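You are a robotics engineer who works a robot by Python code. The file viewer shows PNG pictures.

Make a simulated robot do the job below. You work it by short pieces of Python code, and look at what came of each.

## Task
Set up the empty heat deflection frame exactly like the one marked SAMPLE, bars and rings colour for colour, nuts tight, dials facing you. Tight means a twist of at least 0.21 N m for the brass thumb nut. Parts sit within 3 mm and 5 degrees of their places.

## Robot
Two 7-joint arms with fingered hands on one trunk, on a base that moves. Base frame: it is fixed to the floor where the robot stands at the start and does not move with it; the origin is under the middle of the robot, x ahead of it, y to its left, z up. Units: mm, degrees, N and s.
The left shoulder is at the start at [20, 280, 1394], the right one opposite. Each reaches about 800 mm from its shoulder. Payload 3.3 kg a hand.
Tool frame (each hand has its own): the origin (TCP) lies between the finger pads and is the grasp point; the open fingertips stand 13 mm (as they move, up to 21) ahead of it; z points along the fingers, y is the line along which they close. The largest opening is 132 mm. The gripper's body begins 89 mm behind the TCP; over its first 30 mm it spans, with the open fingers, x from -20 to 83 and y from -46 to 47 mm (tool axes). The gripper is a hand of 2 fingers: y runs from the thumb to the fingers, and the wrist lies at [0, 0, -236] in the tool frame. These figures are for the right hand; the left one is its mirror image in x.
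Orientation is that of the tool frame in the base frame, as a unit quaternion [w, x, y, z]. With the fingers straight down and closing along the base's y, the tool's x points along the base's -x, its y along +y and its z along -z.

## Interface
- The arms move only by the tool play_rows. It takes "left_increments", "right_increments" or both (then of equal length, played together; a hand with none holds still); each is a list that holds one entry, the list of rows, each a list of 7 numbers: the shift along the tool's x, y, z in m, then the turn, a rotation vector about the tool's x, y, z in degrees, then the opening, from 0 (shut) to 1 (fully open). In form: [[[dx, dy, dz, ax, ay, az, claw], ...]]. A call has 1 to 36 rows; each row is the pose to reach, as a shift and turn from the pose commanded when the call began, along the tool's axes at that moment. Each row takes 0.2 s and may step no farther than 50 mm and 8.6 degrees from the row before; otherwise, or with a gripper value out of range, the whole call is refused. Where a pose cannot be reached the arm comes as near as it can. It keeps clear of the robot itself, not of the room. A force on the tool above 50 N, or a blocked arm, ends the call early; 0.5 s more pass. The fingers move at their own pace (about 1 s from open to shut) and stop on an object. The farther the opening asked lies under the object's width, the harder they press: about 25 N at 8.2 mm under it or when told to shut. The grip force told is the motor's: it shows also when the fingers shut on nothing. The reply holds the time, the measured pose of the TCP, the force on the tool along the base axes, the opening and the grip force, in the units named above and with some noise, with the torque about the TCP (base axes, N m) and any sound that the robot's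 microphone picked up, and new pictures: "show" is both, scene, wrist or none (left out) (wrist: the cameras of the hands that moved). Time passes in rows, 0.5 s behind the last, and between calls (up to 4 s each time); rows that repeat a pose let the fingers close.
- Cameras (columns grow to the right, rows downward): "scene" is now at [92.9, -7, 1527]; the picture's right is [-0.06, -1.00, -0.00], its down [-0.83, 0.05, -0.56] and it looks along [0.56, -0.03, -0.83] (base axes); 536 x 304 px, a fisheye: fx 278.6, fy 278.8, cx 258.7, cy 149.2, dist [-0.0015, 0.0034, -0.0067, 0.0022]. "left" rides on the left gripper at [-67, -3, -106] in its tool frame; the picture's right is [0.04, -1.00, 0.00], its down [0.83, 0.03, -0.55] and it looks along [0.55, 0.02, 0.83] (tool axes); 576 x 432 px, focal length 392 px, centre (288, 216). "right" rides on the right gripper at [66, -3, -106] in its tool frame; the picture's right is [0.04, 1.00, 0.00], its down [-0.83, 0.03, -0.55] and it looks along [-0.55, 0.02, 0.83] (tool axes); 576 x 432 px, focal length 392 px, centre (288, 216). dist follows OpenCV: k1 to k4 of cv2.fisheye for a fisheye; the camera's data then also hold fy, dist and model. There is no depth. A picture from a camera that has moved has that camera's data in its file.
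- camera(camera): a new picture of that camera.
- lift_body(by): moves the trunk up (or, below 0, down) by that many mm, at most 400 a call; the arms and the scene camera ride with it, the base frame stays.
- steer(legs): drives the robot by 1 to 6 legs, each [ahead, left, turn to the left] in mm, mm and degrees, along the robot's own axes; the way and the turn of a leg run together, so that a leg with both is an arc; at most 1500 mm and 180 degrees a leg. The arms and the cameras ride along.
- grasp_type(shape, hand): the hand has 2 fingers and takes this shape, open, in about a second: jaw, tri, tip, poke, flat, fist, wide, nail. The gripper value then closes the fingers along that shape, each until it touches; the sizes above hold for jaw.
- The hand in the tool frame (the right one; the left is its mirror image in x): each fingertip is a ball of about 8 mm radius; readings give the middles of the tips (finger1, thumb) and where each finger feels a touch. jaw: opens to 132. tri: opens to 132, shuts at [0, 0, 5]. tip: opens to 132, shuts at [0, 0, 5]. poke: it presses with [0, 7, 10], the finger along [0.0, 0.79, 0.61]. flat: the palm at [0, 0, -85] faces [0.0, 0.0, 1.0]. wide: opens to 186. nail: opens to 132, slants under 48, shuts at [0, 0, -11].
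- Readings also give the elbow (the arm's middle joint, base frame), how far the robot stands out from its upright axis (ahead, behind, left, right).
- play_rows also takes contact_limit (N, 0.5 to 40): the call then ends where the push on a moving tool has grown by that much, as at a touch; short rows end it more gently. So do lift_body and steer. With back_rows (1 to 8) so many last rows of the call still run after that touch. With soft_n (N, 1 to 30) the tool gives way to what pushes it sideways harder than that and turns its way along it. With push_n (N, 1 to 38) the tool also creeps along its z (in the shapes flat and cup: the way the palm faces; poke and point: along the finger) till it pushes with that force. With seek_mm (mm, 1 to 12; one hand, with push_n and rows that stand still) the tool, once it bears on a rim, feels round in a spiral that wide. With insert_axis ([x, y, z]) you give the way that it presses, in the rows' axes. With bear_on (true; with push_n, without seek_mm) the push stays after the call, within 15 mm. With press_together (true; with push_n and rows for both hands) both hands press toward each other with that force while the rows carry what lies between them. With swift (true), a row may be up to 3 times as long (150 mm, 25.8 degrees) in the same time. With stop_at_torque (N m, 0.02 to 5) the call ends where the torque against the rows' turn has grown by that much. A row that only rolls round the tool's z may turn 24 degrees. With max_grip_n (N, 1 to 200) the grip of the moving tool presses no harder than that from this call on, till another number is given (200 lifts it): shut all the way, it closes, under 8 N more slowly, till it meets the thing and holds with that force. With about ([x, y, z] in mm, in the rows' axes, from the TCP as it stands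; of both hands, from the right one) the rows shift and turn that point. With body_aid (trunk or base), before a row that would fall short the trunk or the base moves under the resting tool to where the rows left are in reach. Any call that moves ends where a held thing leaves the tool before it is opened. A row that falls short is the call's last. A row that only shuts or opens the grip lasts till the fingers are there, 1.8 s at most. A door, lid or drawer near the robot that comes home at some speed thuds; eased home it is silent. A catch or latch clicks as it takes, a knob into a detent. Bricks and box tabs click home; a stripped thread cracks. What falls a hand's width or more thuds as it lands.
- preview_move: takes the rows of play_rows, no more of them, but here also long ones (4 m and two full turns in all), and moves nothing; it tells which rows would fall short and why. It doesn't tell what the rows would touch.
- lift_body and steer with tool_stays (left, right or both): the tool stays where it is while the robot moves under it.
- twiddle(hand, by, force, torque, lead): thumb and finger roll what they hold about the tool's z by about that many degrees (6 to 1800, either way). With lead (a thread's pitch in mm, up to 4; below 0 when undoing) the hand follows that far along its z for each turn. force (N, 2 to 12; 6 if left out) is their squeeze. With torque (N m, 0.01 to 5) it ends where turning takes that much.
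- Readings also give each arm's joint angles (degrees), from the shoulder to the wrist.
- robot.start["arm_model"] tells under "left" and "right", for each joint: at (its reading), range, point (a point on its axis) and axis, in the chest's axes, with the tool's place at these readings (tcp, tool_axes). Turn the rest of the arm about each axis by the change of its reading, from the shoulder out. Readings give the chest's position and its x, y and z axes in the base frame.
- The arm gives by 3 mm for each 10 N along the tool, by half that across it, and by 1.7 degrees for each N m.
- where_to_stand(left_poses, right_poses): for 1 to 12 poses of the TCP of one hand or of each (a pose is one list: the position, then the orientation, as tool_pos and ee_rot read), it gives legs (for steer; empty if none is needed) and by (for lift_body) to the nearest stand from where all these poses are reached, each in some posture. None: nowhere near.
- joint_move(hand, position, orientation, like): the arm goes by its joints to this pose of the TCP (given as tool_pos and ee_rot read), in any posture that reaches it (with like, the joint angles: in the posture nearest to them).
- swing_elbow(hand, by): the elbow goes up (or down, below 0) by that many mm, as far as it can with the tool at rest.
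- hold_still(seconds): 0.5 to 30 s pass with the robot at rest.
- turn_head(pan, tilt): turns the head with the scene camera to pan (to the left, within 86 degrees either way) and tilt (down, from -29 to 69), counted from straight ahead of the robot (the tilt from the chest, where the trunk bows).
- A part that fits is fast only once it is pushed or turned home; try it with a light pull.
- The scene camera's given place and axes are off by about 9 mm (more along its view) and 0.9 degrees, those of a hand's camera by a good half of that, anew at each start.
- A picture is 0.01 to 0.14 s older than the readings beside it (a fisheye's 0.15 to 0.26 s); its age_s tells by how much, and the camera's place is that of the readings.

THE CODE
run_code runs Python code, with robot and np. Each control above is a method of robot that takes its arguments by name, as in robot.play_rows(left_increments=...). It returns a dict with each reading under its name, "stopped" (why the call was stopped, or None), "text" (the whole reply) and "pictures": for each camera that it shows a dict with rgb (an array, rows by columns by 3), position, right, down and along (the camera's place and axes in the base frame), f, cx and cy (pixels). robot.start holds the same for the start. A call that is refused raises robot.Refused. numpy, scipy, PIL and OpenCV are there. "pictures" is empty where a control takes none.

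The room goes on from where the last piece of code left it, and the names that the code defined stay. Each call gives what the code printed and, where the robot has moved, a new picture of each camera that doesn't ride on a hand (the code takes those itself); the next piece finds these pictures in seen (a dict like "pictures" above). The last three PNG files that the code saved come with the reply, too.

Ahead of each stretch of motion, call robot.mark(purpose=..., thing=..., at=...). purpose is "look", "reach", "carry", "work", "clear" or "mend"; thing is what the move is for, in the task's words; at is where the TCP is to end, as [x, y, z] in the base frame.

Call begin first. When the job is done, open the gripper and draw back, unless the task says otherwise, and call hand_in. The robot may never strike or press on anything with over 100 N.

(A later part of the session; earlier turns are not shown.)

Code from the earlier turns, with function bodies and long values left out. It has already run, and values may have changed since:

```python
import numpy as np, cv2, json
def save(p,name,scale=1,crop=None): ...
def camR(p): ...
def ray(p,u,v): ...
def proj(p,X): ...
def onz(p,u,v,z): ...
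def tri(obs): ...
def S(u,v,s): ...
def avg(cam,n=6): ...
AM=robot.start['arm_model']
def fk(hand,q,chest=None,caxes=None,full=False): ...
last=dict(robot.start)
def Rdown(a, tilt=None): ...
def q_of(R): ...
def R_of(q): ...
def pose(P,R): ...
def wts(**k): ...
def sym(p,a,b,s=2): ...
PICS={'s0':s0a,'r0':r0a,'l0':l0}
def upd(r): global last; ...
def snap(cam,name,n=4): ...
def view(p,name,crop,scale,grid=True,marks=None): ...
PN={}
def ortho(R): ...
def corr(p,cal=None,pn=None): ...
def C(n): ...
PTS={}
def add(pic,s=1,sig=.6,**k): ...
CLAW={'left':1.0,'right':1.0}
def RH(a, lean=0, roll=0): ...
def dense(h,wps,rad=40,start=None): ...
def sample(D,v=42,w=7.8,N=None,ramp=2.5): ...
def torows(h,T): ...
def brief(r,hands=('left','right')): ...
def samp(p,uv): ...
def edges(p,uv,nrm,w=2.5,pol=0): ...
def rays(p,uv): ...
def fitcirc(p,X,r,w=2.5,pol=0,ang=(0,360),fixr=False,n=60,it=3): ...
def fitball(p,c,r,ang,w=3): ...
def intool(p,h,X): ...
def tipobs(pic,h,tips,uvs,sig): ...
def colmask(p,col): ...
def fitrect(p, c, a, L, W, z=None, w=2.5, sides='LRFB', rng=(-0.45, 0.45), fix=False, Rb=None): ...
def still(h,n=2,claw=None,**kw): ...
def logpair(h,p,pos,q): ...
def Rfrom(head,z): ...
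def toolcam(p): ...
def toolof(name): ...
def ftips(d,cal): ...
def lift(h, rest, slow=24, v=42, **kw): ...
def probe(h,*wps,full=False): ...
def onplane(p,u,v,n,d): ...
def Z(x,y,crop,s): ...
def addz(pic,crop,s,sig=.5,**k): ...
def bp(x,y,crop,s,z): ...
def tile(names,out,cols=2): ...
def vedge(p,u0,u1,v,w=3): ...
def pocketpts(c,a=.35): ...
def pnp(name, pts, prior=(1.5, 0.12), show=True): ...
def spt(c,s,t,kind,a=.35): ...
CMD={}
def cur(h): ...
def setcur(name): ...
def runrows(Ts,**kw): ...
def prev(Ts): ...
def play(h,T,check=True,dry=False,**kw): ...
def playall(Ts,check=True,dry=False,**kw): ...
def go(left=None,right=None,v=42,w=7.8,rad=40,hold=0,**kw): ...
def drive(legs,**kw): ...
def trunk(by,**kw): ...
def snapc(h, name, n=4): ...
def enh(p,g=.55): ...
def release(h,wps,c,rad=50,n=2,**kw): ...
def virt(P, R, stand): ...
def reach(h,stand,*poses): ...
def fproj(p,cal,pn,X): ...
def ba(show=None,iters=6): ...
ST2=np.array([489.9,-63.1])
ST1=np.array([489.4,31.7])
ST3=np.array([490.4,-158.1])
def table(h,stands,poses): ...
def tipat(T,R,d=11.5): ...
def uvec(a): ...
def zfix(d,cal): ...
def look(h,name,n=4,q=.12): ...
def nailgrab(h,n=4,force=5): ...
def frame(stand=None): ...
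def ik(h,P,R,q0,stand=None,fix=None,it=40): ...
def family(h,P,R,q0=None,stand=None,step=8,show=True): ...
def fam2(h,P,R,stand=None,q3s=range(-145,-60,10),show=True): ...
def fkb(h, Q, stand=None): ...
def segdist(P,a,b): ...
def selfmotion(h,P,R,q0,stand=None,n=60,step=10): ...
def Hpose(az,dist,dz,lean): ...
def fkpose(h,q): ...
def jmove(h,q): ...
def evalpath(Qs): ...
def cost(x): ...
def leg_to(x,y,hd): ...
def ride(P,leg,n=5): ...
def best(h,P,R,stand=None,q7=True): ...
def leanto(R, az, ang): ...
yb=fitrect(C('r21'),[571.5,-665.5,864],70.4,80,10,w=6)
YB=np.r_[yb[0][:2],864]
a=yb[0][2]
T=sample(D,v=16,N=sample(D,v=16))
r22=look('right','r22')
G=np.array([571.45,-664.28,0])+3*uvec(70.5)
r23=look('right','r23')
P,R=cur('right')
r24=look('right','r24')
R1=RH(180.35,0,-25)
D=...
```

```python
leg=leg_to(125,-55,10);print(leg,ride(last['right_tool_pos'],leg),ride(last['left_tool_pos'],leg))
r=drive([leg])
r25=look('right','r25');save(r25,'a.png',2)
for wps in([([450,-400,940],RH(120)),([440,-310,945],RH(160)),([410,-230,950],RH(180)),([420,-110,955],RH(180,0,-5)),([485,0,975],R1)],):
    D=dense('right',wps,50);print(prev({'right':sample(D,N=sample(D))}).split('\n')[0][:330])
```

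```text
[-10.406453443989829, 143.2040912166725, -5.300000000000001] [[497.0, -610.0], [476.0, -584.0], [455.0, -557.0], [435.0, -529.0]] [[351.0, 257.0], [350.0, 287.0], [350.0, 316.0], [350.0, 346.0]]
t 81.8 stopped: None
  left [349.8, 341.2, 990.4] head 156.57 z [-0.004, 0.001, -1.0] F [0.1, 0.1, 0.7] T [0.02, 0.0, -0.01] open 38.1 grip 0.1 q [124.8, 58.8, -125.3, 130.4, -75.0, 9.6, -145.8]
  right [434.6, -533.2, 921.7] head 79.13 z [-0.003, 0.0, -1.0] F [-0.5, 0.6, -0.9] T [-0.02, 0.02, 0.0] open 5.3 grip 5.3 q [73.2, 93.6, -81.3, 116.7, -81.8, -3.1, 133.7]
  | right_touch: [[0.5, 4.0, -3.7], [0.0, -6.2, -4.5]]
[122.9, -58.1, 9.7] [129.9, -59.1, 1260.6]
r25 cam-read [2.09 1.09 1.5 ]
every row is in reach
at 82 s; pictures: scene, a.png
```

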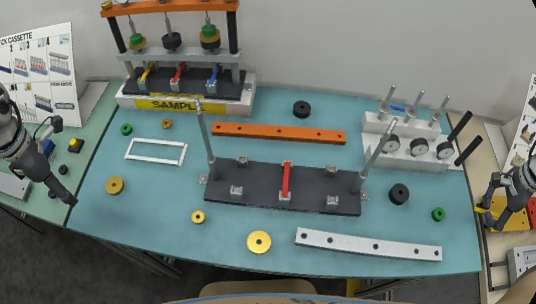

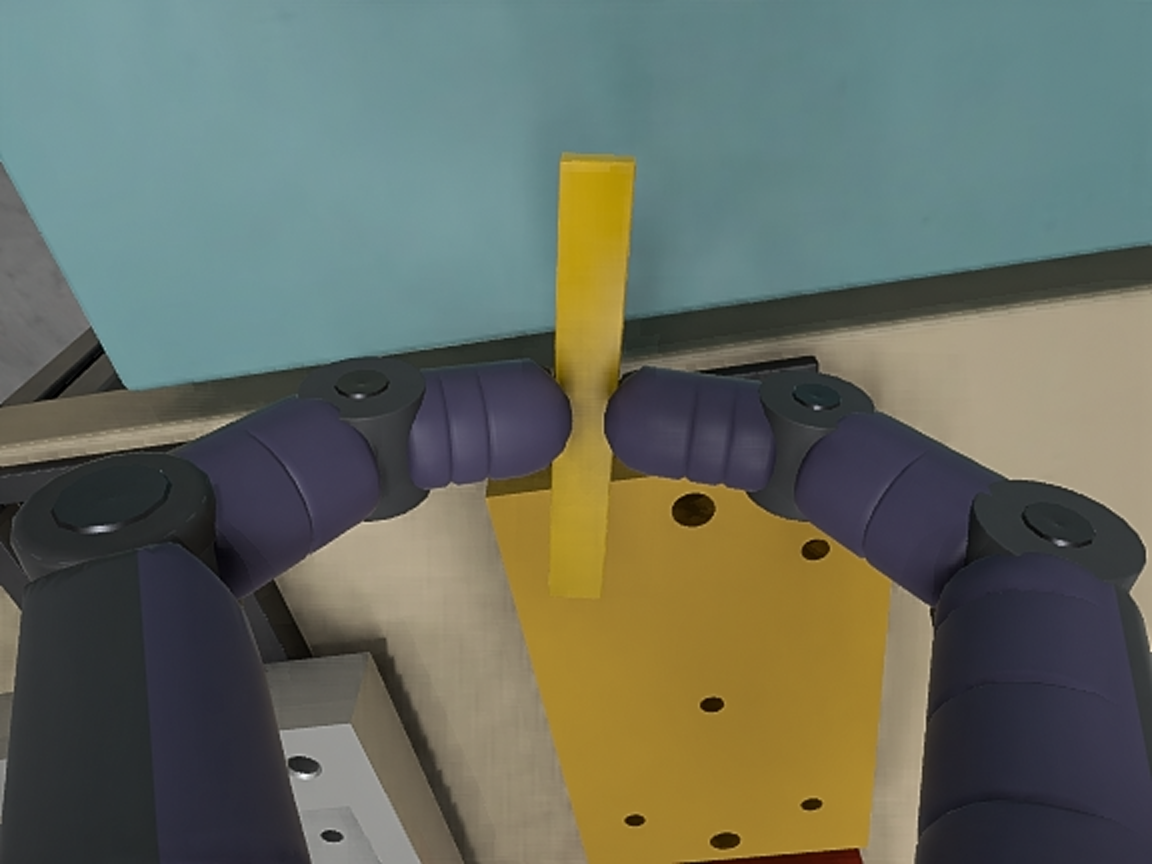

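```python
POSTL=np.array([489.3,83.8]);POSTR=np.array([490.6,-210.5])
OB={}
def cyl(n,x,y,z0,z1,r): OB[n]=('c',x,y,z0,z1,r)
def box(n,x0,x1,y0,y1,z0,z1): OB[n]=('b',np.array([x0,y0,z0]),np.array([x1,y1,z1]))
for n,P_ in(('postL',POSTL),('postR',POSTR)): cyl(n,*P_,860,1115,5);cyl(n+'col',*P_,860,947,9.5)
for i in(1,2,3):
    cyl('rod%d'%i,*PTS['rod%d'%i][:2],860,1019,4);cyl('collar%d'%i,*PTS['rod%d'%i][:2],946,953,18)
    d=PTS['dial%d'%i];box('dial%d'%i,d[0]-2,d[0]+20,d[1]-21,d[1]+21,915,964)
for n in('slF','slB'): cyl(n,*PTS[n][:2],860,980,8.5)
box('rackF',562,602,-472,-246,860,913);box('rackB',662,702,-470,-244,860,917);box('sample',672,800,30,425,860,1210);box('wall',808,900,-2000,2000,0,3000);box('table',308,803,-2000,2000,830,860)
box('plate',437,543,-232,102,860,875);box('supports',443,537,-170,43,860,907);box('card',640,800,-1100,-713,860,1125)
def sdist(o,X):
    if o[0]=='c':
        a=np.hypot(X[:,0]-o[1],X[:,1]-o[2])-o[5];b=np.maximum(o[3]-X[:,2],X[:,2]-o[4]);return np.hypot(np.maximum(a,0),np.maximum(b,0))+np.minimum(np.maximum(a,b),0)
    d=np.maximum(o[1]-X,X-o[2]);return np.linalg.norm(np.maximum(d,0),axis=1)+np.minimum(d.max(1),0)
def handsph(h,shape,w):
    o=[]
    for s in(1,-1):
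        if shape=='nail' and w<48: J=[(8+w/2,-11.5,8.5),(29+.42*w+(s<0)*1.5,-19,10.5),(47+.25*w+(s<0)*2.5,-47,13),(28,-97,14)]
        else: J=[(8+w/2,5,8.5),(np.interp(w,[0,33,132],[20,35.5,69]),-16,10.5),(np.interp(w,[0,33,132],[39,47.5,62])+(s<0)*1.5,-47,13),(28,-97,14)]
        J=np.array(J)
        for k in range(3):
            for t in(0,.33,.66): j=J[k]+(J[k+1]-J[k])*t;o.append((0,s*j[0],j[1],j[2],'finger'))
        o+=[(0,s*24,-112,23,'body')]
    m=1 if h=='right' else -1
    o+=[(0,0,-115,26,'body'),(0,0,-150,37,'body'),(0,0,-180,42,'flange'),(0,0,-236,62,'wrist'),(m*70,-3,-108,17,'camera'),(m*48,-3,-124,12,'camera')]
    return np.array([x[:3] for x in o],float),np.array([x[3] for x in o],float),[x[4] for x in o]
def clear(h,T,skip=(),stand=None,arm=True,lim_=25,shape=None,w=None,q3s=None):
    shape=shape or last[h+'_shape'];res={};Ps,Rs,Cs=T;q0=np.array(last[h+'_joint angles']);lim=np.array(AM[h]['range'])
    def rec(part,X,r,k):
        for n,o in OB.items():
            if n in skip: continue
            d=sdist(o,X)-r;i=d.argmin();pn=part if isinstance(part,str) else part[i]
            if (n,pn) not in res or d[i]<res[(n,pn)][0]: res[(n,pn)]=(d[i],k)
    qs={}
    for k in range(len(Ps)):
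        for t in((.5,1) if k else (1,)):
            P=Ps[k]*t+Ps[k-1]*(1-t);X,r,nm=handsph(h,shape,w if w is not None else max(Cs[k]*132,4));rec(nm,X@Rs[k].T+P,r,k)
        if arm:
            for q3 in(q3s or(-130,-112,-95)):
                q,pts=ik(h,Ps[k],Rs[k],qs.get(q3,q0),stand,fix=(2,q3),it=30)
                if q is None: continue
                qs[q3]=q
                if abs(q[4])>85 or q[1]<-24: continue
                X=np.array([pts[4]+(pts[3]-pts[4])*t for t in np.linspace(0,1,6)]+[pts[3]+(pts[1]-pts[3])*t for t in(.25,.5,.75)])
                rec('arm%d'%q3,X,np.array([60,52,50,50,55,70,55,55,55.]),k)
    o=sorted(((round(d),n,p,k) for (n,p),(d,k) in res.items() if d<lim_));print('near:',o[:12]);return o
def plan(h,wps,rad=50,v=42,w=7.8,**kw):
    D=dense(h,wps,rad);T=sample(D,v,w,N=sample(D,v,w));print(len(T[0]),'rows;',prev({h:T}).split('\n')[0][:330]);clear(h,T,**kw);return T
T=plan('right',[([450,-400,945],RH(120)),([440,-310,950],RH(160)),([412,-230,955],RH(180)),([420,-110,960],RH(180,0,-5)),([478,5,975],R1)],v=32,w=6)
_=clear('right',(np.array([[478,5,975],[484,25,940],[487,33,903.]]),np.array([R1]*3),np.array([.03,.03,.11])))
```

```text
27 rows; right hand would fall short: row 18, 19, 20, 21, 22, 23, 24, 25, 26, 27 (row 18: joint 1, 2 at its end (1 is at the shoulder); short by 24.0 mm and 5.0 degrees; another posture of the arm reaches the last pose; with body_aid the robot looks for a place from which the rows are in reach)
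near: []
near: [(-13, 'supports', 'finger', 2), (6, 'postLcol', 'finger', 2), (7, 'postL', 'finger', 2), (19, 'plate', 'finger', 2)]
at 82 s; pictures: scene
```

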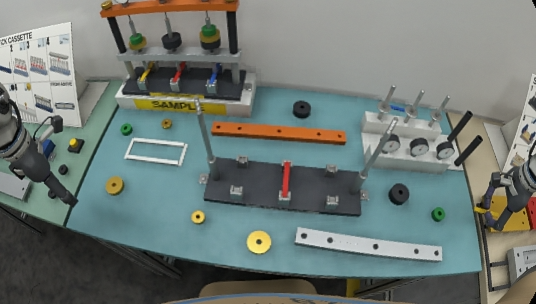

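```python
OB.pop('supports')
for i,s in enumerate((ST1,ST2,ST3)):
    for sg in(1,-1): box('sup%d%s'%(i+1,'FB'[sg>0]),s[0]+sg*37.5-8.5,s[0]+sg*37.5+8.5,s[1]-11,s[1]+11,860,906.6)
for z in(925,945):
  for v in(42,32):
    print(z,v);T=plan('right',[([455,-400,z],RH(120)),([445,-310,z],RH(160)),([412,-230,z+5],RH(180)),([420,-110,z+10],RH(180,0,-5)),([478,5,965],R1)],v=v,w=7.8,arm=False)
```

```text
925 42
22 rows; every row is in reach
near: []
925 32
24 rows; every row is in reach
near: []
945 42
21 rows; right hand would fall short: row 14, 15, 16, 17, 18, 19, 20, 21 (row 14: joint 1, 2 at its end (1 is at the shoulder); short by 29.0 mm and 6.0 degrees; another posture of the arm reaches the last pose; with body_aid the robot looks for a place from which the rows are in reach)
near: []
945 32
23 rows; right hand would fall short: row 14, 15, 16, 17, 18, 19, 20, 21, 22, 23 (row 14: joint 1, 2 at its end (1 is at the shoulder); short by 23.0 mm and 5.0 degrees; another posture of the arm reaches the last pose; with body_aid the robot looks for a place from which the rows are in reach)
near: []
at 82 s; pictures: scene
```

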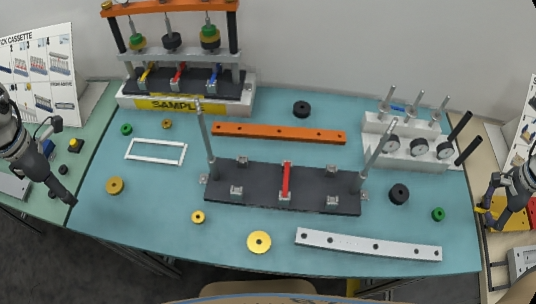

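```python
z=923
T=plan('right',[([455,-400,z],RH(120)),([445,-310,z],RH(160)),([410,-230,z+5],RH(180)),([420,-110,z+15],RH(180,0,-5)),([478,0,960],R1)],v=32,w=7.8)
robot.mark(purpose='carry',thing='yellow bar',at=[478,0,960])
r=play('right',T);print(last['right_elbow'])
r26=look('right','r26');save(r26,'a.png',2)
```

```text
23 rows; every row is in reach
near: []
t 87.6 stopped: None
  right [475.9, 2.2, 959.7] head -179.64 z [-0.003, 0.422, -0.907] F [-1.1, 0.5, -0.2] T [0.01, -0.04, 0.02] open 3.8 grip 5.3 q [96.2, 14.1, -102.8, 106.3, -53.0, -3.2, 101.2]
  | right_touch: [[-0.3, 3.3, -4.4], [-0.4, -5.6, -4.3]]
  | right joints allow a turn about the tool's z of: [80.0, -290.0]
[487.7, -325.7, 1284.0]
r26 cam-cmd [-1.64  2.15 -0.67] read-cmd [-2.1  2.2 -0.3] rot [ 0.02 -0.02  0.03]
at 88 s; pictures: scene, a.png
```

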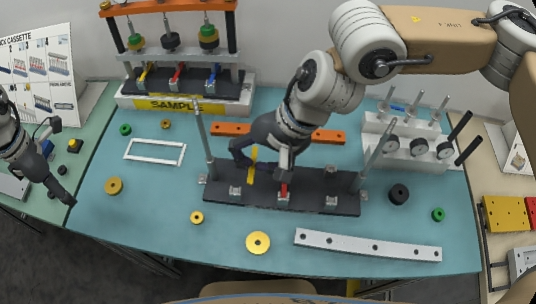

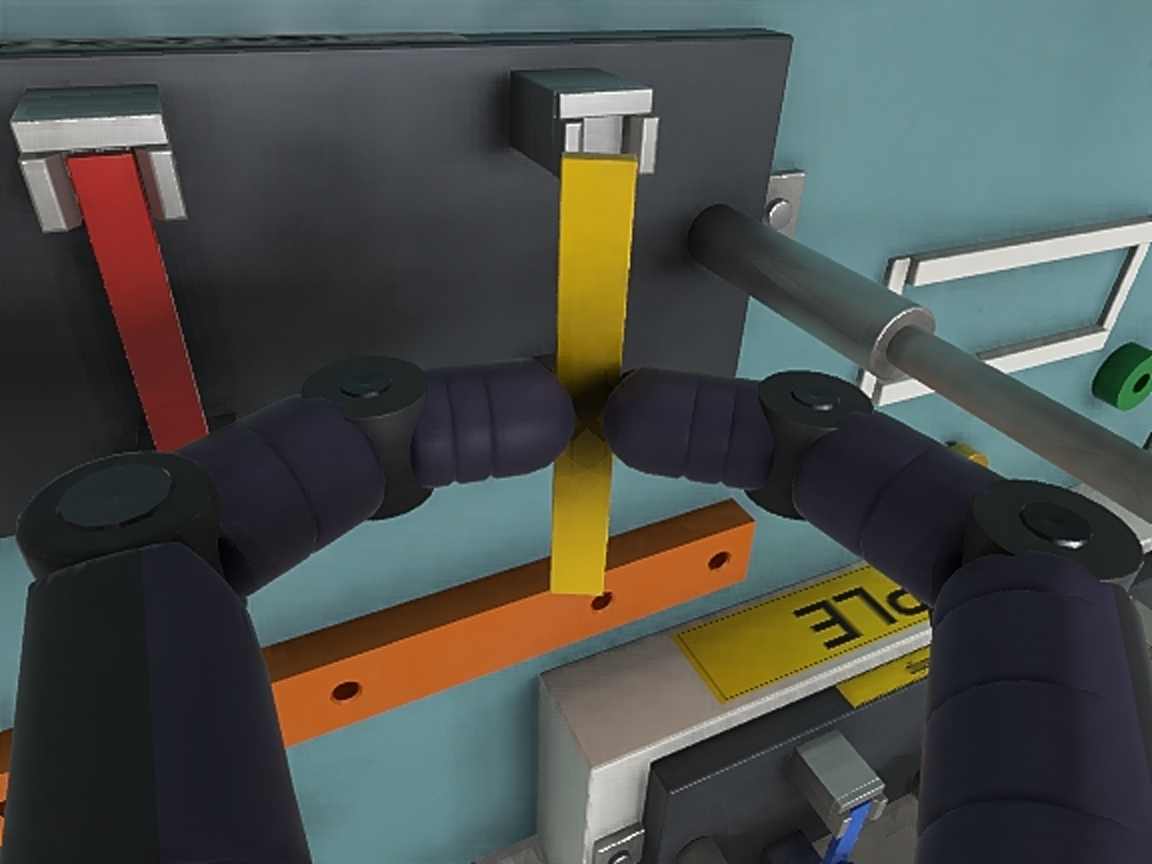

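```python
view(r26,'a.png',(245,25,345,105),10);view(r26,'b.png',(260,260,330,315),10)
T=(np.array([[478,5,960],[484,25,930],[487,33,903.]]),np.array([R1]*3),np.array([.03,.03,.11]))
_=clear('right',T,q3s=(-100,-110,-120),lim_=45)
for q3 in(-100,-110,-120):
    q,pts=ik('right',T[0][-1],R1,last['right_joint angles'],fix=(2,q3));print(q.round(),pts[3].round(),pts[4].round(),pts[5].round())
```

```text
near: [(6, 'postLcol', 'finger', 2), (7, 'postL', 'finger', 2), (19, 'plate', 'finger', 2), (19, 'sup1F', 'finger', 2), (23, 'sup1B', 'finger', 2), (23, 'sup2F', 'finger', 2), (26, 'sup2B', 'finger', 2), (34, 'table', 'finger', 2), (38, 'postR', 'arm-100', 2)]
[  83.    8. -100.   90.  -54.   -7.   89.] [ 480. -292. 1221.] [ 496.  -97. 1181.] [ 488.  -67. 1117.]
[  90.    6. -110.   92.  -45.   -3.   94.] [ 482. -284. 1250.] [ 491.  -97. 1181.] [ 488.  -67. 1117.]
[  96.    3. -120.   93.  -35.    0.  100.] [ 479. -272. 1278.] [ 487.  -97. 1181.] [ 488.  -67. 1117.]
at 88 s; pictures: a.png, b.png
```

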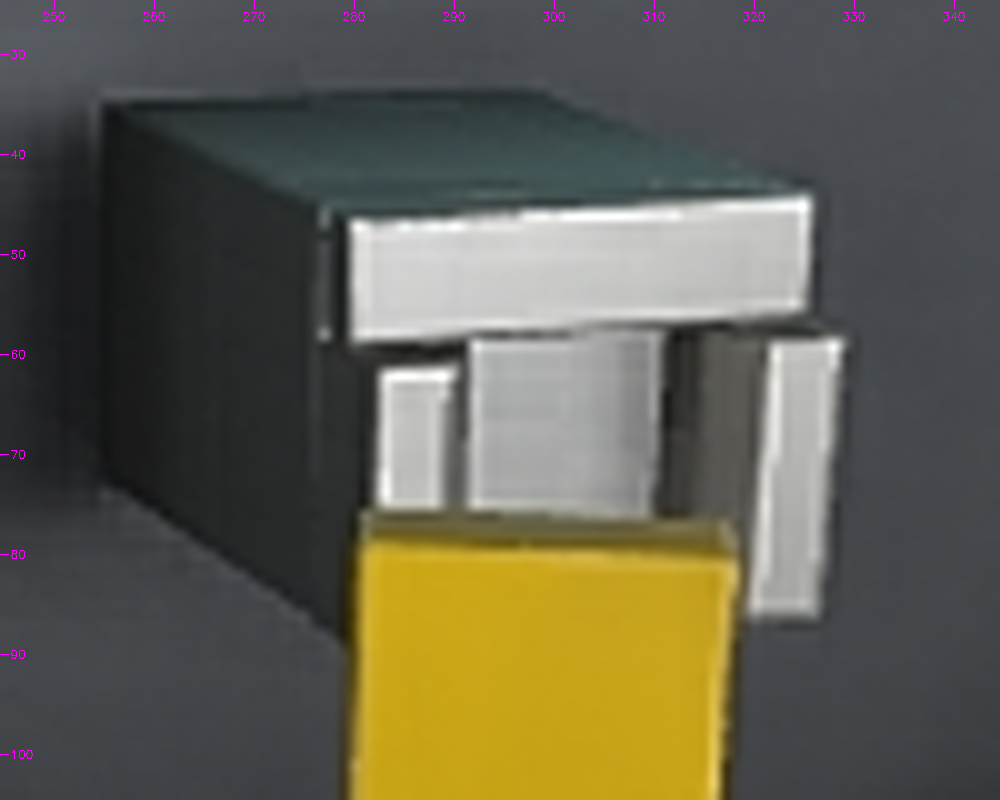

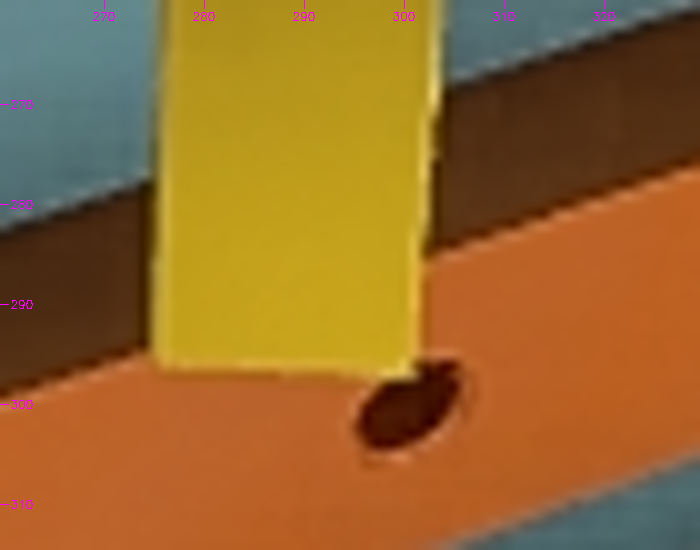

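```python
addz('r26',(245,25),10,F1el=(812,194),F1er=(350,221),F1wl=(821,616))
add('r26',2,F2wl=(187,218),F2wr=(44,232),plFL=(791,36),or1=(719,560),or2=(601.5,601),or3=(346,691),greenL=(1142,383))
ba(['F1','F2','or'])
print(PN['r26'],toolof('r26')[0],r26['est'][0])
tc=toolcam(r26)
for z in(-6,-5,-4): print(z,fitrect(toolcam(r23),[-3,-1,z],0,80,10,w=6)[0],fitrect(toolcam(r24),[-3,-1,z],0,80,10,w=6)[0],fitrect(tc,[-3,-1,z],0,80,10,w=6)[0])
cs=[Z(362,541,(245,25),10),Z(738,560,(245,25),10),Z(151,367,(260,260),10),Z(417,379,(260,260),10)]
for z in(-6,-5,-4): print(z,[onz(tc,*c,z).round(1).tolist() for c in cs])
```

```text
cost img 108/636 extra 7.6/26 prior 38.8
scene [ 2.75 -2.04  0.48  0.22 -0.8  -0.61] +- [1.15 1.69 0.82 0.15 0.09 0.06]
left [ 1.3  -0.9   1.77 -0.56  0.05  0.07] +- [0.32 0.47 0.5  0.09 0.09 0.09]
right [-2.8   4.96 -3.16 -0.1   0.24  0.22] +- [0.32 0.47 0.47 0.08 0.07 0.07]
F1el [443.35  42.24 902.76] +- [0.39 0.41 0.75]
F1er [443.61  20.49 902.95] +- [0.39 0.44 0.93]
F1fl [459.94  36.87 900.64] +- [0.4  0.43 0.84]
F1fr [459.97  26.61 899.7 ] +- [0.41 0.42 0.93]
F1wl [460.14  42.41 905.92] +- [0.38 0.4  0.73]
F1wr [460.26  20.27 906.07] +- [0.39 0.38 0.79]
F2wl [460.87 -52.31 905.83] +- [0.39 0.33 0.69]
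F2wr [460.95 -73.91 906.09] +- [0.39 0.36 0.7 ]
or1 [625.27 109.1  875.69] +- [1.6  1.12 1.72]
or2 [628.16  57.16 874.88] +- [1.96 0.97 2.02]
or3 [631.31 -38.02 875.68] +- [2.37 0.5  2.37]
or4 [ 635.07 -133.05  875.23] +- [1.3  0.77 1.59]
or5 [ 637.81 -184.71  874.98] +- [1.22 0.66 1.51]
[ 0.1  -0.22  0.51  0.   -0.   -0.04] [476.46   1.94 959.84] [477.     1.24 959.67]
-6 [-3.35 -0.74  0.2  80.08  9.77] [-2.76 -1.5   0.05 78.98  9.7 ] [-2.2  -1.21 -0.01 78.39  9.78]
-5 [-4.   -0.69  0.2  80.85  9.86] [-3.4  -1.46  0.04 79.73  9.79] [-2.84 -1.17 -0.01 79.14  9.88]
-4 [-4.64 -0.64  0.2  81.61  9.95] [-4.04 -1.42  0.05 80.49  9.89] [-3.47 -1.12 -0.01 79.9   9.97]
-6 [[37.0, -6.1, -6.0], [36.9, 3.7, -6.0], [-41.4, -6.1, -6.0], [-41.7, 3.8, -6.0]]
-5 [[36.8, -6.1, -5.0], [36.7, 3.8, -5.0], [-42.4, -6.1, -5.0], [-42.7, 3.9, -5.0]]
-4 [[36.5, -6.1, -4.0], [36.4, 3.9, -4.0], [-43.4, -6.1, -4.0], [-43.7, 4.0, -4.0]]
at 88 s; pictures: none, as the robot has not moved
```

```python
ST1=np.array([489.25,31.6]);ST2=np.array([489.9,-62.95]);ST3=np.array([490.5,-157.9])
setcur('r26');BH=np.array([-3.3,-1.1,-2.3])
tg=np.r_[ST1+[0,-.7],904.2]-R1@BH;print(tg)
robot.mark(purpose='carry',thing='yellow bar',at=list(tg))
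r=go(right=[(tg+[0,-4,24],R1),(tg+[0,0,9],R1)],v=22,rad=12)
r27=look('right','r27')
view(r27,'a.png',(200,20,400,340),4,marks=proj(C('r27'),pocketpts(ST1)))
print(fitrect(toolcam(r27),[-3,-1,-4.3],0,80,10,w=4)[0],CMD['right'][0])
```

```text
[485.94  32.85 902.58]
t 89.0 stopped: None
  right [484.6, 31.9, 909.4] head -179.64 z [-0.003, 0.424, -0.906] F [0.5, -0.3, -0.6] T [0.0, 0.0, 0.03] open 3.8 grip 4.9 q [89.4, 7.7, -105.8, 94.5, -49.1, -5.0, 94.5]
  | right_touch: [[-0.3, 4.3, -3.4], [-0.4, -6.1, -4.0]]
  | right joints allow a turn about the tool's z of: [90.0, -290.0]
r27 cam-cmd [-0.51 -1.5  -1.15] read-cmd [-1.34 -0.95 -2.18] rot [0.03 0.02 0.05]
[-2.82 -1.16 -0.01 80.61  9.95] [485.6   32.2  910.91]
at 89 s; pictures: scene, a.png
```

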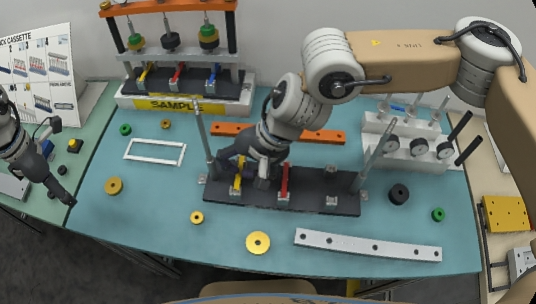

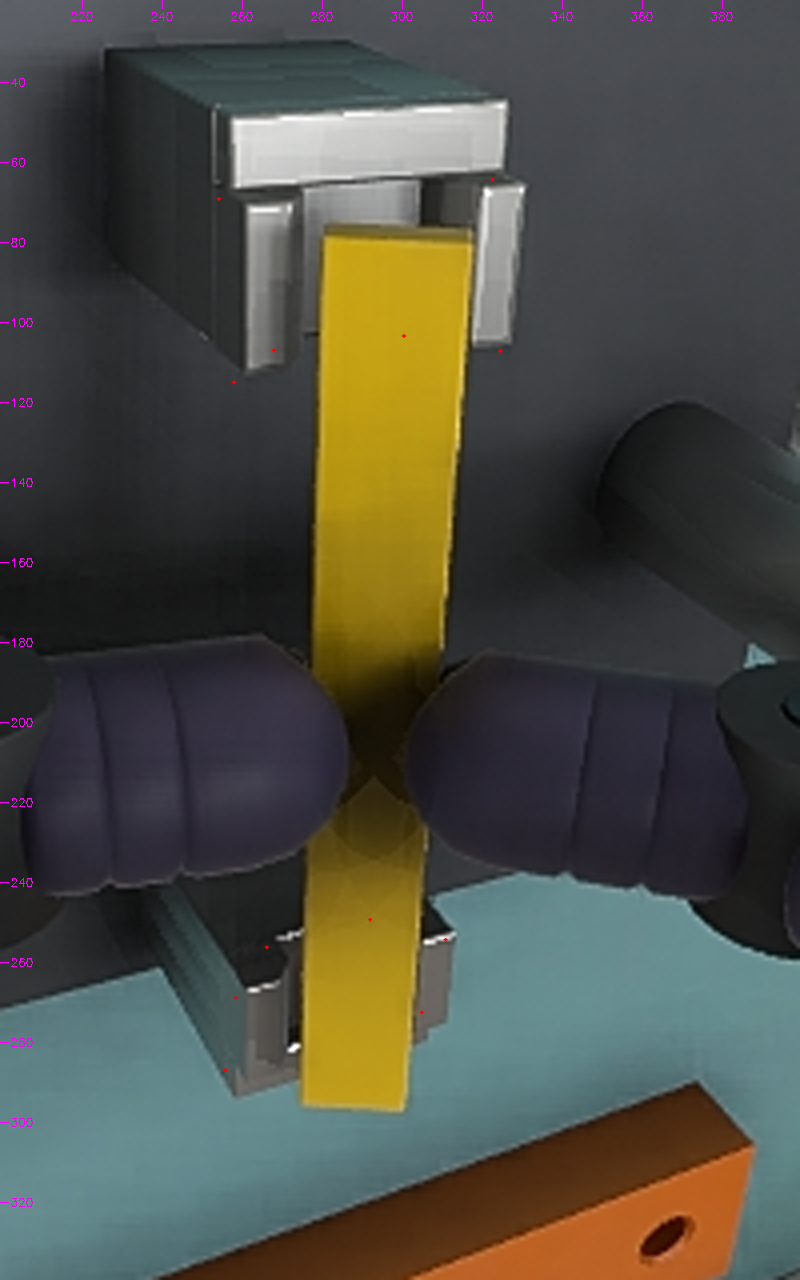

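```python
def spt(c,s,t,kind,a=.35):
    e=np.array([np.cos(np.radians(a)),np.sin(np.radians(a)),0]);n=np.array([-e[1],e[0],0])
    l,w,z={'w':(29,10.95,906.0),'e':(41,10.85,902.9),'o':(46,10.85,902.9),'f':(29,5.3,900.3)}[kind];return np.r_[c[:2],z]+s*l*e+t*w*n
cz=((200,20),4)
pnp('r27',[(spt(ST1,-1,1,'w'),Z(512,344,*cz)),(spt(ST1,-1,-1,'w'),Z(246,371,*cz)),(spt(ST1,1,1,'w'),Z(456,936,*cz)),(spt(ST1,1,-1,'w'),Z(246,991,*cz)),(spt(ST1,-1,1,'o'),Z(508,100,*cz)),(spt(ST1,-1,-1,'o'),Z(231,116,*cz))])
setcur('r27');print(CMD['right'][0])
tc=toolcam(r27);print([onz(tc,*Z(*c,*cz),-4.3).round(1).tolist() for c in((323,236),(475,242),(301,1105),(406,1110))])
r=go(right=[(tg,R1)],v=3.5,contact_limit=2.5)
r28=look('right','r28');view(r28,'a.png',(200,20,400,340),4)
```

```text
r27 pose fix [ 0.46 -0.22  0.01 -0.01  0.08 -0.04] px res [-0.3  0.2  0.1  1.2 -0.3 -0.6 -0.1  0.1  0.6 -0.1 -0.1 -0.6]
[485.89  31.13 910.45]
[[36.6, -6.2, -4.3], [36.6, 3.8, -4.3], [-42.9, -6.0, -4.3], [-43.2, 3.9, -4.3]]
t 90.2 stopped: None
  right [484.9, 33.4, 903.3] head -179.64 z [-0.003, 0.422, -0.907] F [0.3, -0.5, 0.1] T [0.03, 0.01, 0.01] open 3.8 grip 5.2 q [88.4, 7.2, -106.3, 93.5, -48.5, -5.5, 93.8]
  | right_touch: [[-0.4, 3.7, -3.4], [0.0, -6.0, -3.1]]
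  | right joints allow a turn about the tool's z of: [90.0, -290.0]
r28 cam-cmd [0.08 0.96 0.51] read-cmd [-1.04  0.55  0.72] rot [-0.05 -0.05  0.03]
at 90 s; pictures: scene, a.png
```

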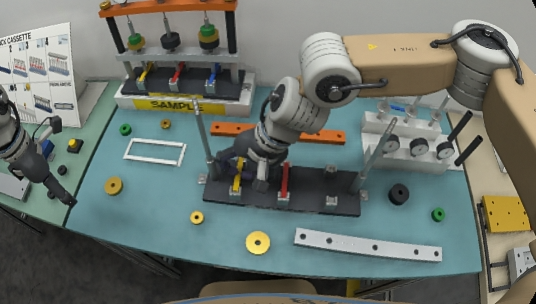

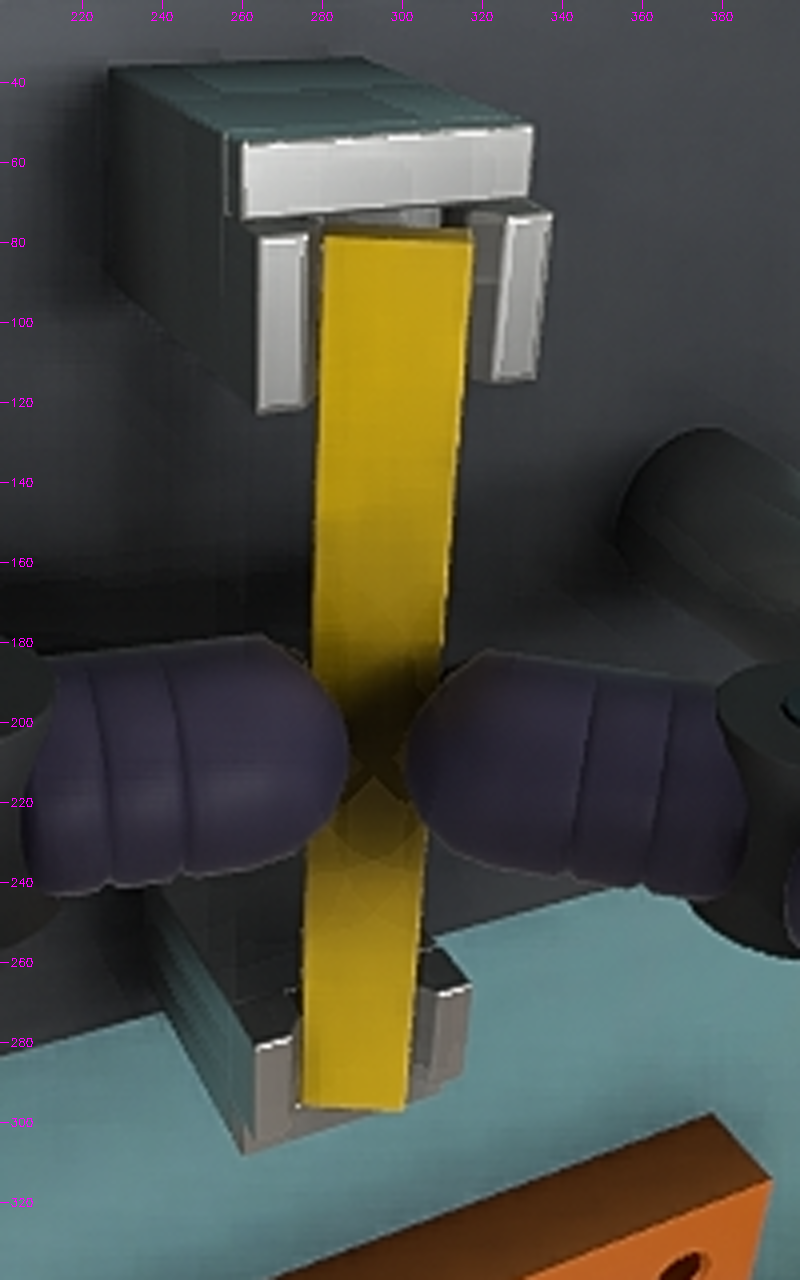

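```python
P,R=cur('right')
robot.mark(purpose='clear',thing='yellow bar',at=[470,-25,985])
c=16/132
D=dense('right',[(P-R[:,2]*40,R,c),([472,-20,985],RH(180,0,-8),.25)],30);T=sample(D,v=30,N=sample(D,v=30))
T=(np.vstack([[P,P],T[0]]),np.concatenate([[R,R],T[1]]),np.r_[c,c,np.maximum(T[2],c)])
clear('right',T)
r=play('right',T)
r29=look('right','r29');save(r29,'a.png',2)
```

```text
near: [(5, 'postLcol', 'finger', 0), (6, 'postL', 'finger', 0), (18, 'sup1F', 'finger', 0), (19, 'plate', 'finger', 0), (22, 'sup2F', 'finger', 0), (25, 'sup1B', 'finger', 0)]
t 92.9 stopped: None
  right [470.4, -21.3, 985.5] head 179.87 z [0.004, 0.138, -0.99] F [-0.1, 0.4, -0.2] T [0.04, 0.01, 0.0] open 31.3 grip 0.1 q [105.7, 1.9, -102.0, 98.3, -68.7, 10.5, 107.9]
  | right joints allow a turn about the tool's z of: [70.0, -280.0]
r29 cam-cmd [ 0.79 -0.17  0.58] read-cmd [-1.6 -1.3  0.5] rot [-0.05 -0.21 -0.09]
at 93 s; pictures: scene, a.png
```

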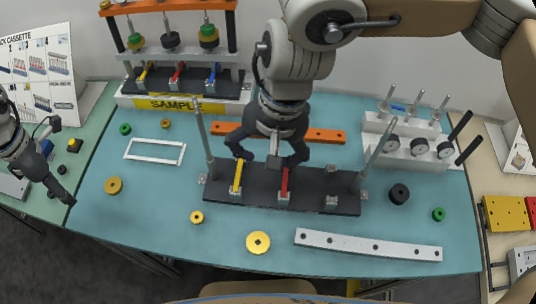

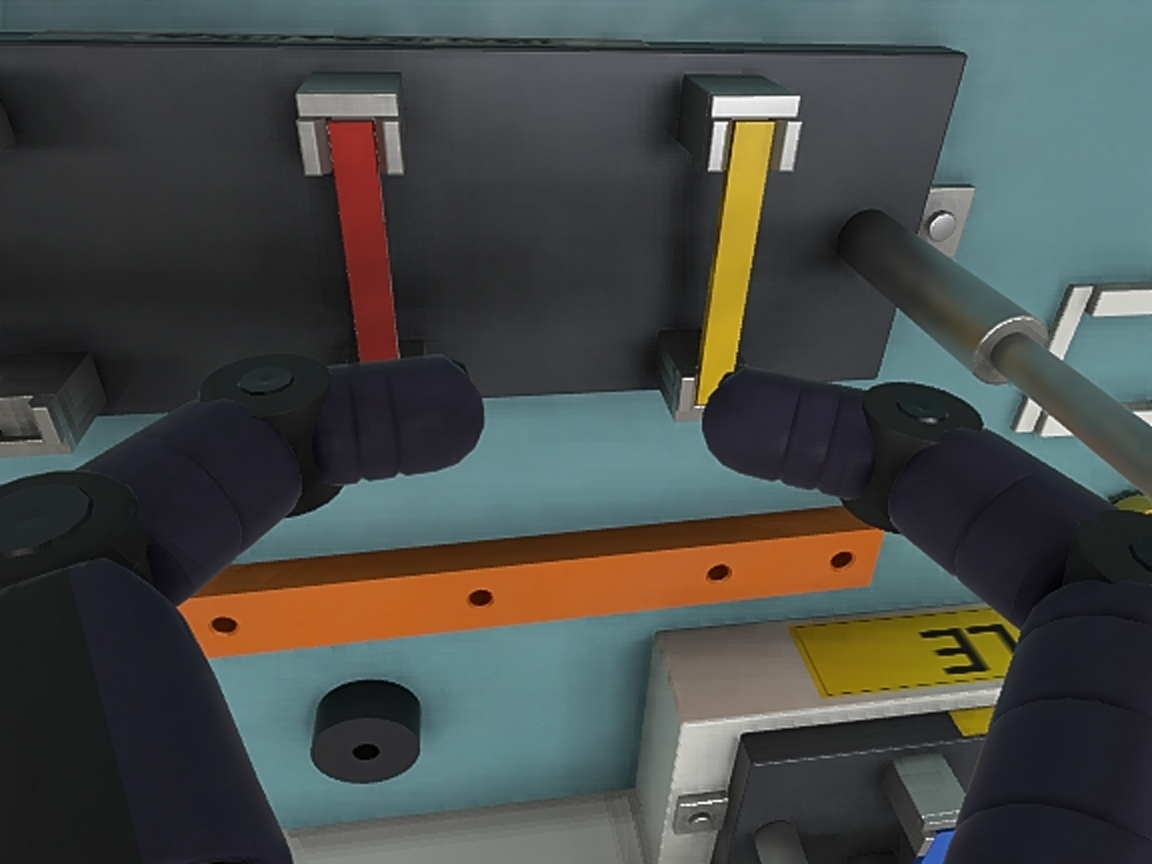

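```python
add('r29',2,or1=(842,560),or2=(719,572.5),or3=(480.5,597.5),or4=(224.5,624.5),blackB=(366,751),plFL=(966,54),F1el=(800,96),F1er=(712,96),F1wl=(793,170),F1wr=(708,170),F2wl=(402,174),F2wr=(305,175))
robot.mark(purpose='reach',thing='blue bar',at=[745,-383,1050])
T=plan('right',[([465,-70,1100],RH(180),.6),([455,-165,1150],RH(185),1)],rad=50)
r=play('right',T)
r30=look('right','r30');save(r30,'a.png',2)
leg=leg_to(172,-165,25);print(leg,ride(last['right_tool_pos'],leg),ride(last['left_tool_pos'],leg))
```

```text
8 rows; every row is in reach
near: [(20, 'postR', 'finger', 5)]
t 95.0 stopped: None
  right [455.0, -163.2, 1150.9] head -174.84 z [-0.002, -0.0, -1.0] F [-0.4, 0.1, 0.1] T [-0.03, 0.0, 0.01] open 131.1 grip 0.0 q [140.9, 20.8, -107.3, 116.4, -69.7, 42.6, 100.8]
  | right joints allow a turn about the tool's z of: [70.0, -280.0]
r30 cam-cmd [-0.9   0.98  0.85] read-cmd [0.  1.8 0.9] rot [-0.08  0.24  0.23]
[15.08600293989929, -116.5169704380523, 15.3] [[471.0, -169.0], [487.0, -173.0], [503.0, -176.0], [520.0, -178.0]] [[333.0, 333.0], [316.0, 318.0], [300.0, 302.0], [285.0, 285.0]]
at 95 s; pictures: scene, a.png
```

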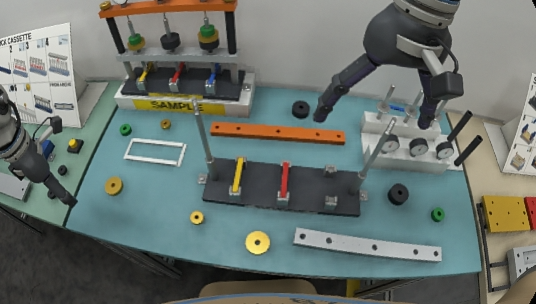

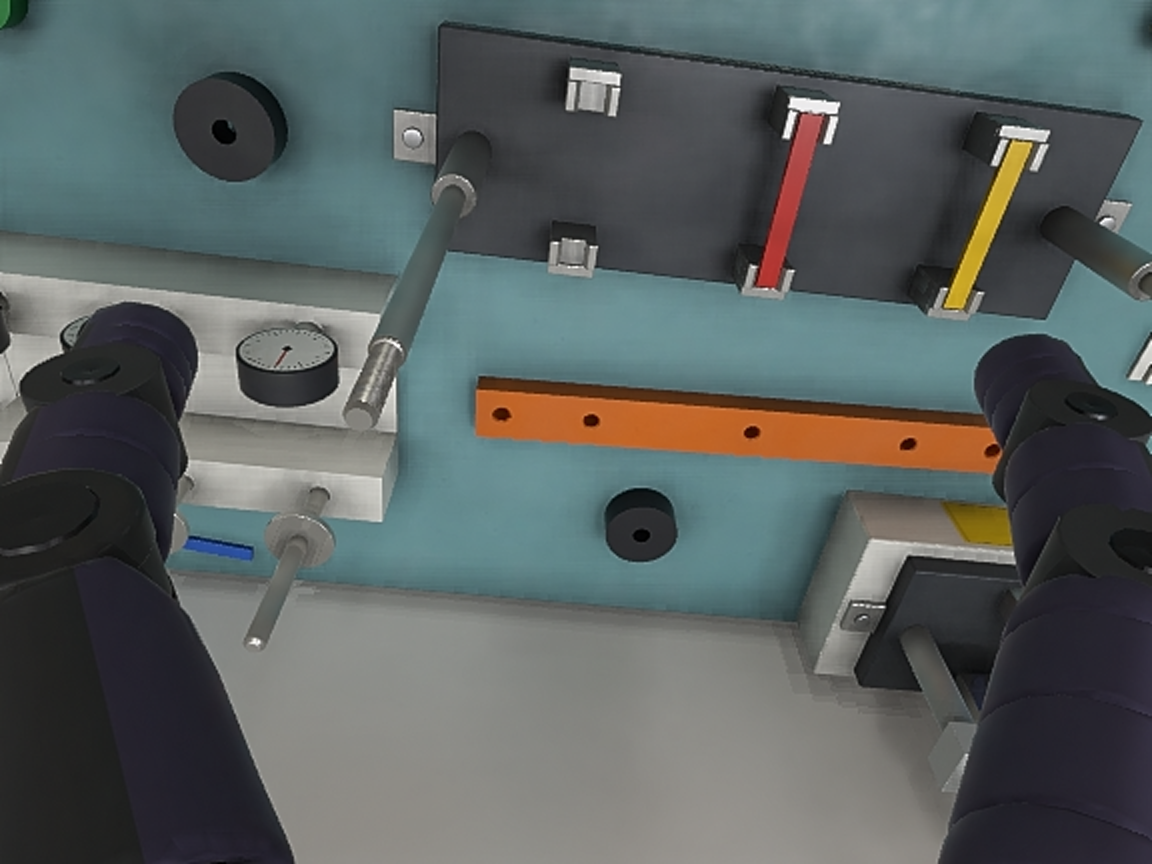

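```python
add('r30',2,blackR=(224,131),tabR=(412,138),or5=(501.5,414),or4=(591,420.5),or3=(752,432),or2=(908,443.5),or1=(992,451),blackB=(641,535),dial1=(287,349),rod1=(254.5,644),postR=(358.5,417),plFL=(1142,122),shR=(454,194),thR=(386,353),rackBL=(382,521),rackBLf=(383,478),blueA=(252,553),F3wl=(619,116),F3wr=(566,110))
add('s18',3,sig=.8,postR=(973,403),shR=(919,574),rackBL=(995,365),blueA=(1093,354));add('s16',3,sig=.8,postR=(1001,273),shR=(950,463),rackBL=(892,273));add('s3',3,sig=.8,rackBL=(1043,304),rackBLf=(1051,333))
add('r1',2,rackBL=(861,591),rackBLf=(865,565),rackBR=(593,588));add('r0',2,rackBL=(827,695),rackBR=(588,691),shR=(948,557));add('r17',2,rackBR=(364,123))
add('r26',2,shL=(904,341));add('r29',2,shL=(1011,349));add('l1',2,shL=(453,40))
ba(['post','sh','rack','blue','rod1','F3','or'])
p=C('r30');print('collar',fitcirc(p,[680.7,-281.3,950],17,w=5),'\ncol',fitcirc(p,PTS['shR'],9,w=3),'\ntop',fitcirc(p,PTS['postR'],3.6,w=2,ang=(-100,100)))
view(r30,'a.png',(110,160,220,330),7)
```

```text
cost img 140/730 extra 7.4/26 prior 42.3
scene [ 2.64 -3.13  0.78  0.13 -0.78 -0.6 ] +- [1.03 1.46 0.78 0.13 0.09 0.06]
left [ 1.28 -0.89  1.65 -0.55  0.06  0.07] +- [0.31 0.47 0.48 0.09 0.09 0.09]
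right [-2.81  4.97 -3.01 -0.09  0.24  0.27] +- [0.29 0.44 0.44 0.08 0.06 0.06]
blueA [ 778.69 -344.64  860.23] +- [20.18  8.55 20.88]
or1 [625.43 108.79 875.59] +- [1.27 0.97 1.43]
or2 [627.05  56.61 875.76] +- [1.38 0.78 1.51]
or3 [630.06 -38.16 876.54] +- [1.33 0.42 1.44]
or4 [ 635.27 -133.07  874.78] +- [0.83 0.44 1.02]
or5 [ 637.66 -184.99  874.77] +- [1.06 0.54 1.41]
postL [ 489.39   82.93 1115.23] +- [0.54 0.57 1.2 ]
postR [ 490.93 -210.6  1112.82] +- [2.56 1.02 3.65]
rackBL [ 693.24 -246.09  912.86] +- [1.36 0.6  1.48]
rackBLf [ 666.96 -246.78  907.82] +- [1.45 0.65 1.75]
rackBR [ 698.56 -467.44  909.31] +- [1.79 0.62 2.46]
rod1 [ 681.39 -281.8  1018.  ] +- [1.07 0.53 1.01]
shL [488.47  83.7  949.82] +- [0.47 0.6  0.73]
shR [ 490.09 -209.95  946.39] +- [0.74 0.51 1.43]
collar {'X': array([ 680.75, -281.85,  950.  ]), 'r': np.float64(17.993297107624624), 'uv': array([149.11, 270.27]), 'rms': 0.200583351966459, 'n': 52, 'E': array([[150.14, 283.08],
       [153.72, 283.38],
       [157.16, 282.96],
       [158.76, 282.48],
       [160.1 , 281.53],
       [161.4 , 280.75],
       [162.66, 280.  ],
       [163.59, 278.93],
       [164.5 , 277.94],
       [165.28, 276.88],
       [165.84, 275.71],
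       [166.42, 274.53],
       [166.61, 273.22],
       [166.4 , 271.89],
       [167.65, 270.29],
       [165.69, 269.28],
       [165.51, 267.79],
       [164.81, 266.44],
       [163.72, 265.26],
       [162.85, 263.84],
       [161.62, 262.64],
       [160.32, 261.41],
       [158.79, 260.4 ],
       [157.18, 259.42],
       [155.45, 258.62],
       [153.63, 257.99],
       [151.78, 257.41],
       [149.84, 257.31],
       [147.9 , 257.68],
       [146.08, 257.68],
       [144.31, 257.76],
       [141.03, 258.55],
       [138.75, 256.8 ],
       [137.13, 257.46],
       [135.77, 258.48],
       [135.36, 260.54],
       [134.51, 261.63],
       [133.61, 262.57],
       [132.47, 263.41],
       [131.71, 264.55],
       [131.51, 265.89],
       [131.45, 267.22],
       [131.48, 268.58],
       [131.74, 269.94],
       [132.34, 271.25],
       [132.78, 272.67],
       [133.42, 274.1 ],
       [134.52, 275.28],
       [135.85, 276.27],
       [136.89, 277.64],
       [138.3 , 278.67],
       [139.52, 280.09]])} 
col {'X': array([ 491.31, -210.33,  946.39]), 'r': np.float64(8.737035644187863), 'uv': array([226.49,  97.69]), 'rms': 0.13321033138380203, 'n': 45, 'E': array([[230.49, 108.17],
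       [231.43, 107.53],
       [232.48, 107.2 ],
       [233.34, 106.53],
       [234.11, 105.78],
       [234.86, 105.01],
       [235.58, 104.22],
       [236.07, 103.25],
       [237.05, 102.49],
       [237.46, 101.41],
       [237.37, 100.22],
       [237.62,  99.1 ],
       [237.68,  97.94],
       [237.49,  96.78],
       [236.97,  95.7 ],
       [236.6 ,  94.6 ],
       [236.34,  93.43],
       [235.57,  92.5 ],
       [234.89,  91.53],
       [234.3 ,  90.46],
       [233.47,  89.57],
       [232.33,  89.08],
       [231.36,  88.4 ],
       [230.44,  87.56],
       [229.22,  87.4 ],
       [228.07,  87.2 ],
       [227.  ,  86.53],
       [225.82,  86.52],
       [224.65,  86.56],
       [223.52,  86.77],
       [222.49,  87.31],
       [221.38,  87.5 ],
       [220.4 ,  88.03],
       [219.41,  88.55],
       [218.51,  89.22],
       [217.64,  89.95],
       [217.25,  91.05],
       [216.45,  91.88],
       [215.98,  92.91],
       [215.63,  93.99],
       [215.7 ,  95.16],
       [215.55,  96.28],
       [215.58,  97.42],
       [215.74,  98.56],
       [216.53, 100.72]])} 
top {'X': array([ 490.62, -210.23, 1112.82]), 'r': np.float64(3.9206217899453986), 'uv': array([179.78, 207.76]), 'rms': 0.16037497581344357, 'n': 46, 'E': array([[170.87, 205.46],
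       [170.75, 205.88],
       [170.71, 206.31],
       [170.69, 206.75],
       [170.77, 207.19],
       [171.04, 207.6 ],
       [171.28, 207.99],
       [171.36, 208.42],
       [171.44, 208.85],
       [171.54, 209.31],
       [171.7 , 209.74],
       [172.01, 210.11],
       [172.34, 210.45],
       [172.58, 210.87],
       [172.82, 211.3 ],
       [173.15, 211.66],
       [173.54, 213.6 ],
       [174.26, 213.57],
       [174.96, 213.48],
       [175.45, 213.69],
       [175.78, 214.2 ],
       [176.29, 214.41],
       [176.86, 214.43],
       [177.42, 214.44],
       [180.45, 215.39],
       [180.98, 215.25],
       [182.41, 214.47],
       [182.88, 214.44],
       [183.33, 214.37],
       [184.88, 214.55],
       [185.47, 214.66],
       [186.51, 212.95],
       [186.81, 212.66],
       [187.22, 212.47],
       [187.48, 212.14],
       [187.63, 211.74],
       [187.91, 211.43],
       [188.28, 211.15],
       [188.42, 210.74],
       [188.48, 210.32],
       [188.54, 209.9 ],
       [188.58, 209.48],
       [188.63, 209.07],
       [189.1 , 208.64],
       [189.47, 208.15],
       [189.5 , 207.65]])}
at 95 s; pictures: a.png
```

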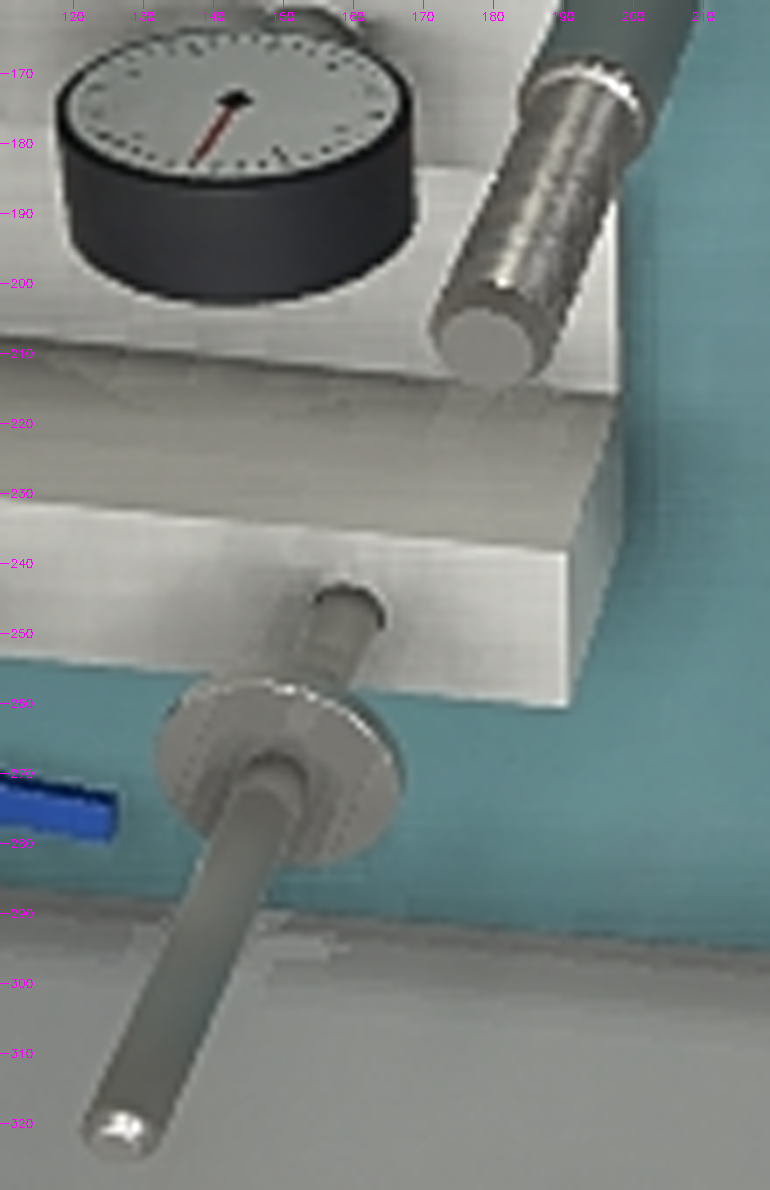

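```python
class FC(dict):
    def __repr__(s): return 'X=%s r=%.2f rms=%.2f n=%d'%(s['X'],s['r'],s['rms'],s['n'])
_fc=fitcirc
def fitcirc(*a,**k):
    o=_fc(*a,**k);return None if o is None else FC(o)
box('rackB',665,697.5,-469,-245,860,911)
robot.mark(purpose='reach',thing='blue bar',at=[745,-385,1045])
r=upd(robot.grasp_type(shape='jaw',hand='right'));CLAW['right']=1
r=drive([leg])
r31=look('right','r31');save(r31,'a.png',2)
RL=leanto(RH(270),0,9);print(RL[:,2])
T=plan('right',[([610,-280,1140],RH(235),.5),([745,-385,1048],RL,0)],rad=80)
```

```text
t 97.3 stopped: None
  left [284.1, 285.8, 989.1] head 171.98 z [-0.0, -0.004, -1.0] F [-0.6, -0.4, -0.6] T [0.01, 0.01, 0.01] open 38.1 grip 0.2 q [125.3, 58.9, -125.9, 130.8, -74.7, 9.5, -145.5]
  right [518.5, -177.7, 1151.3] head -159.49 z [-0.003, -0.005, -1.0] F [0.7, 0.8, -0.3] T [0.0, -0.02, 0.03] open 131.7 grip 0.0 q [141.0, 20.7, -107.3, 116.3, -69.7, 42.6, 100.9]
[174.4, -168.9, 25.3] [178.8, -159.6, 1260.1]
r31 cam-read [ 1.49  0.14 -0.06]
[ 0.16  0.   -0.99]
12 rows; every row is in reach
near: [(16, 'wall', 'finger', 11)]
at 97 s; pictures: scene, a.png
```

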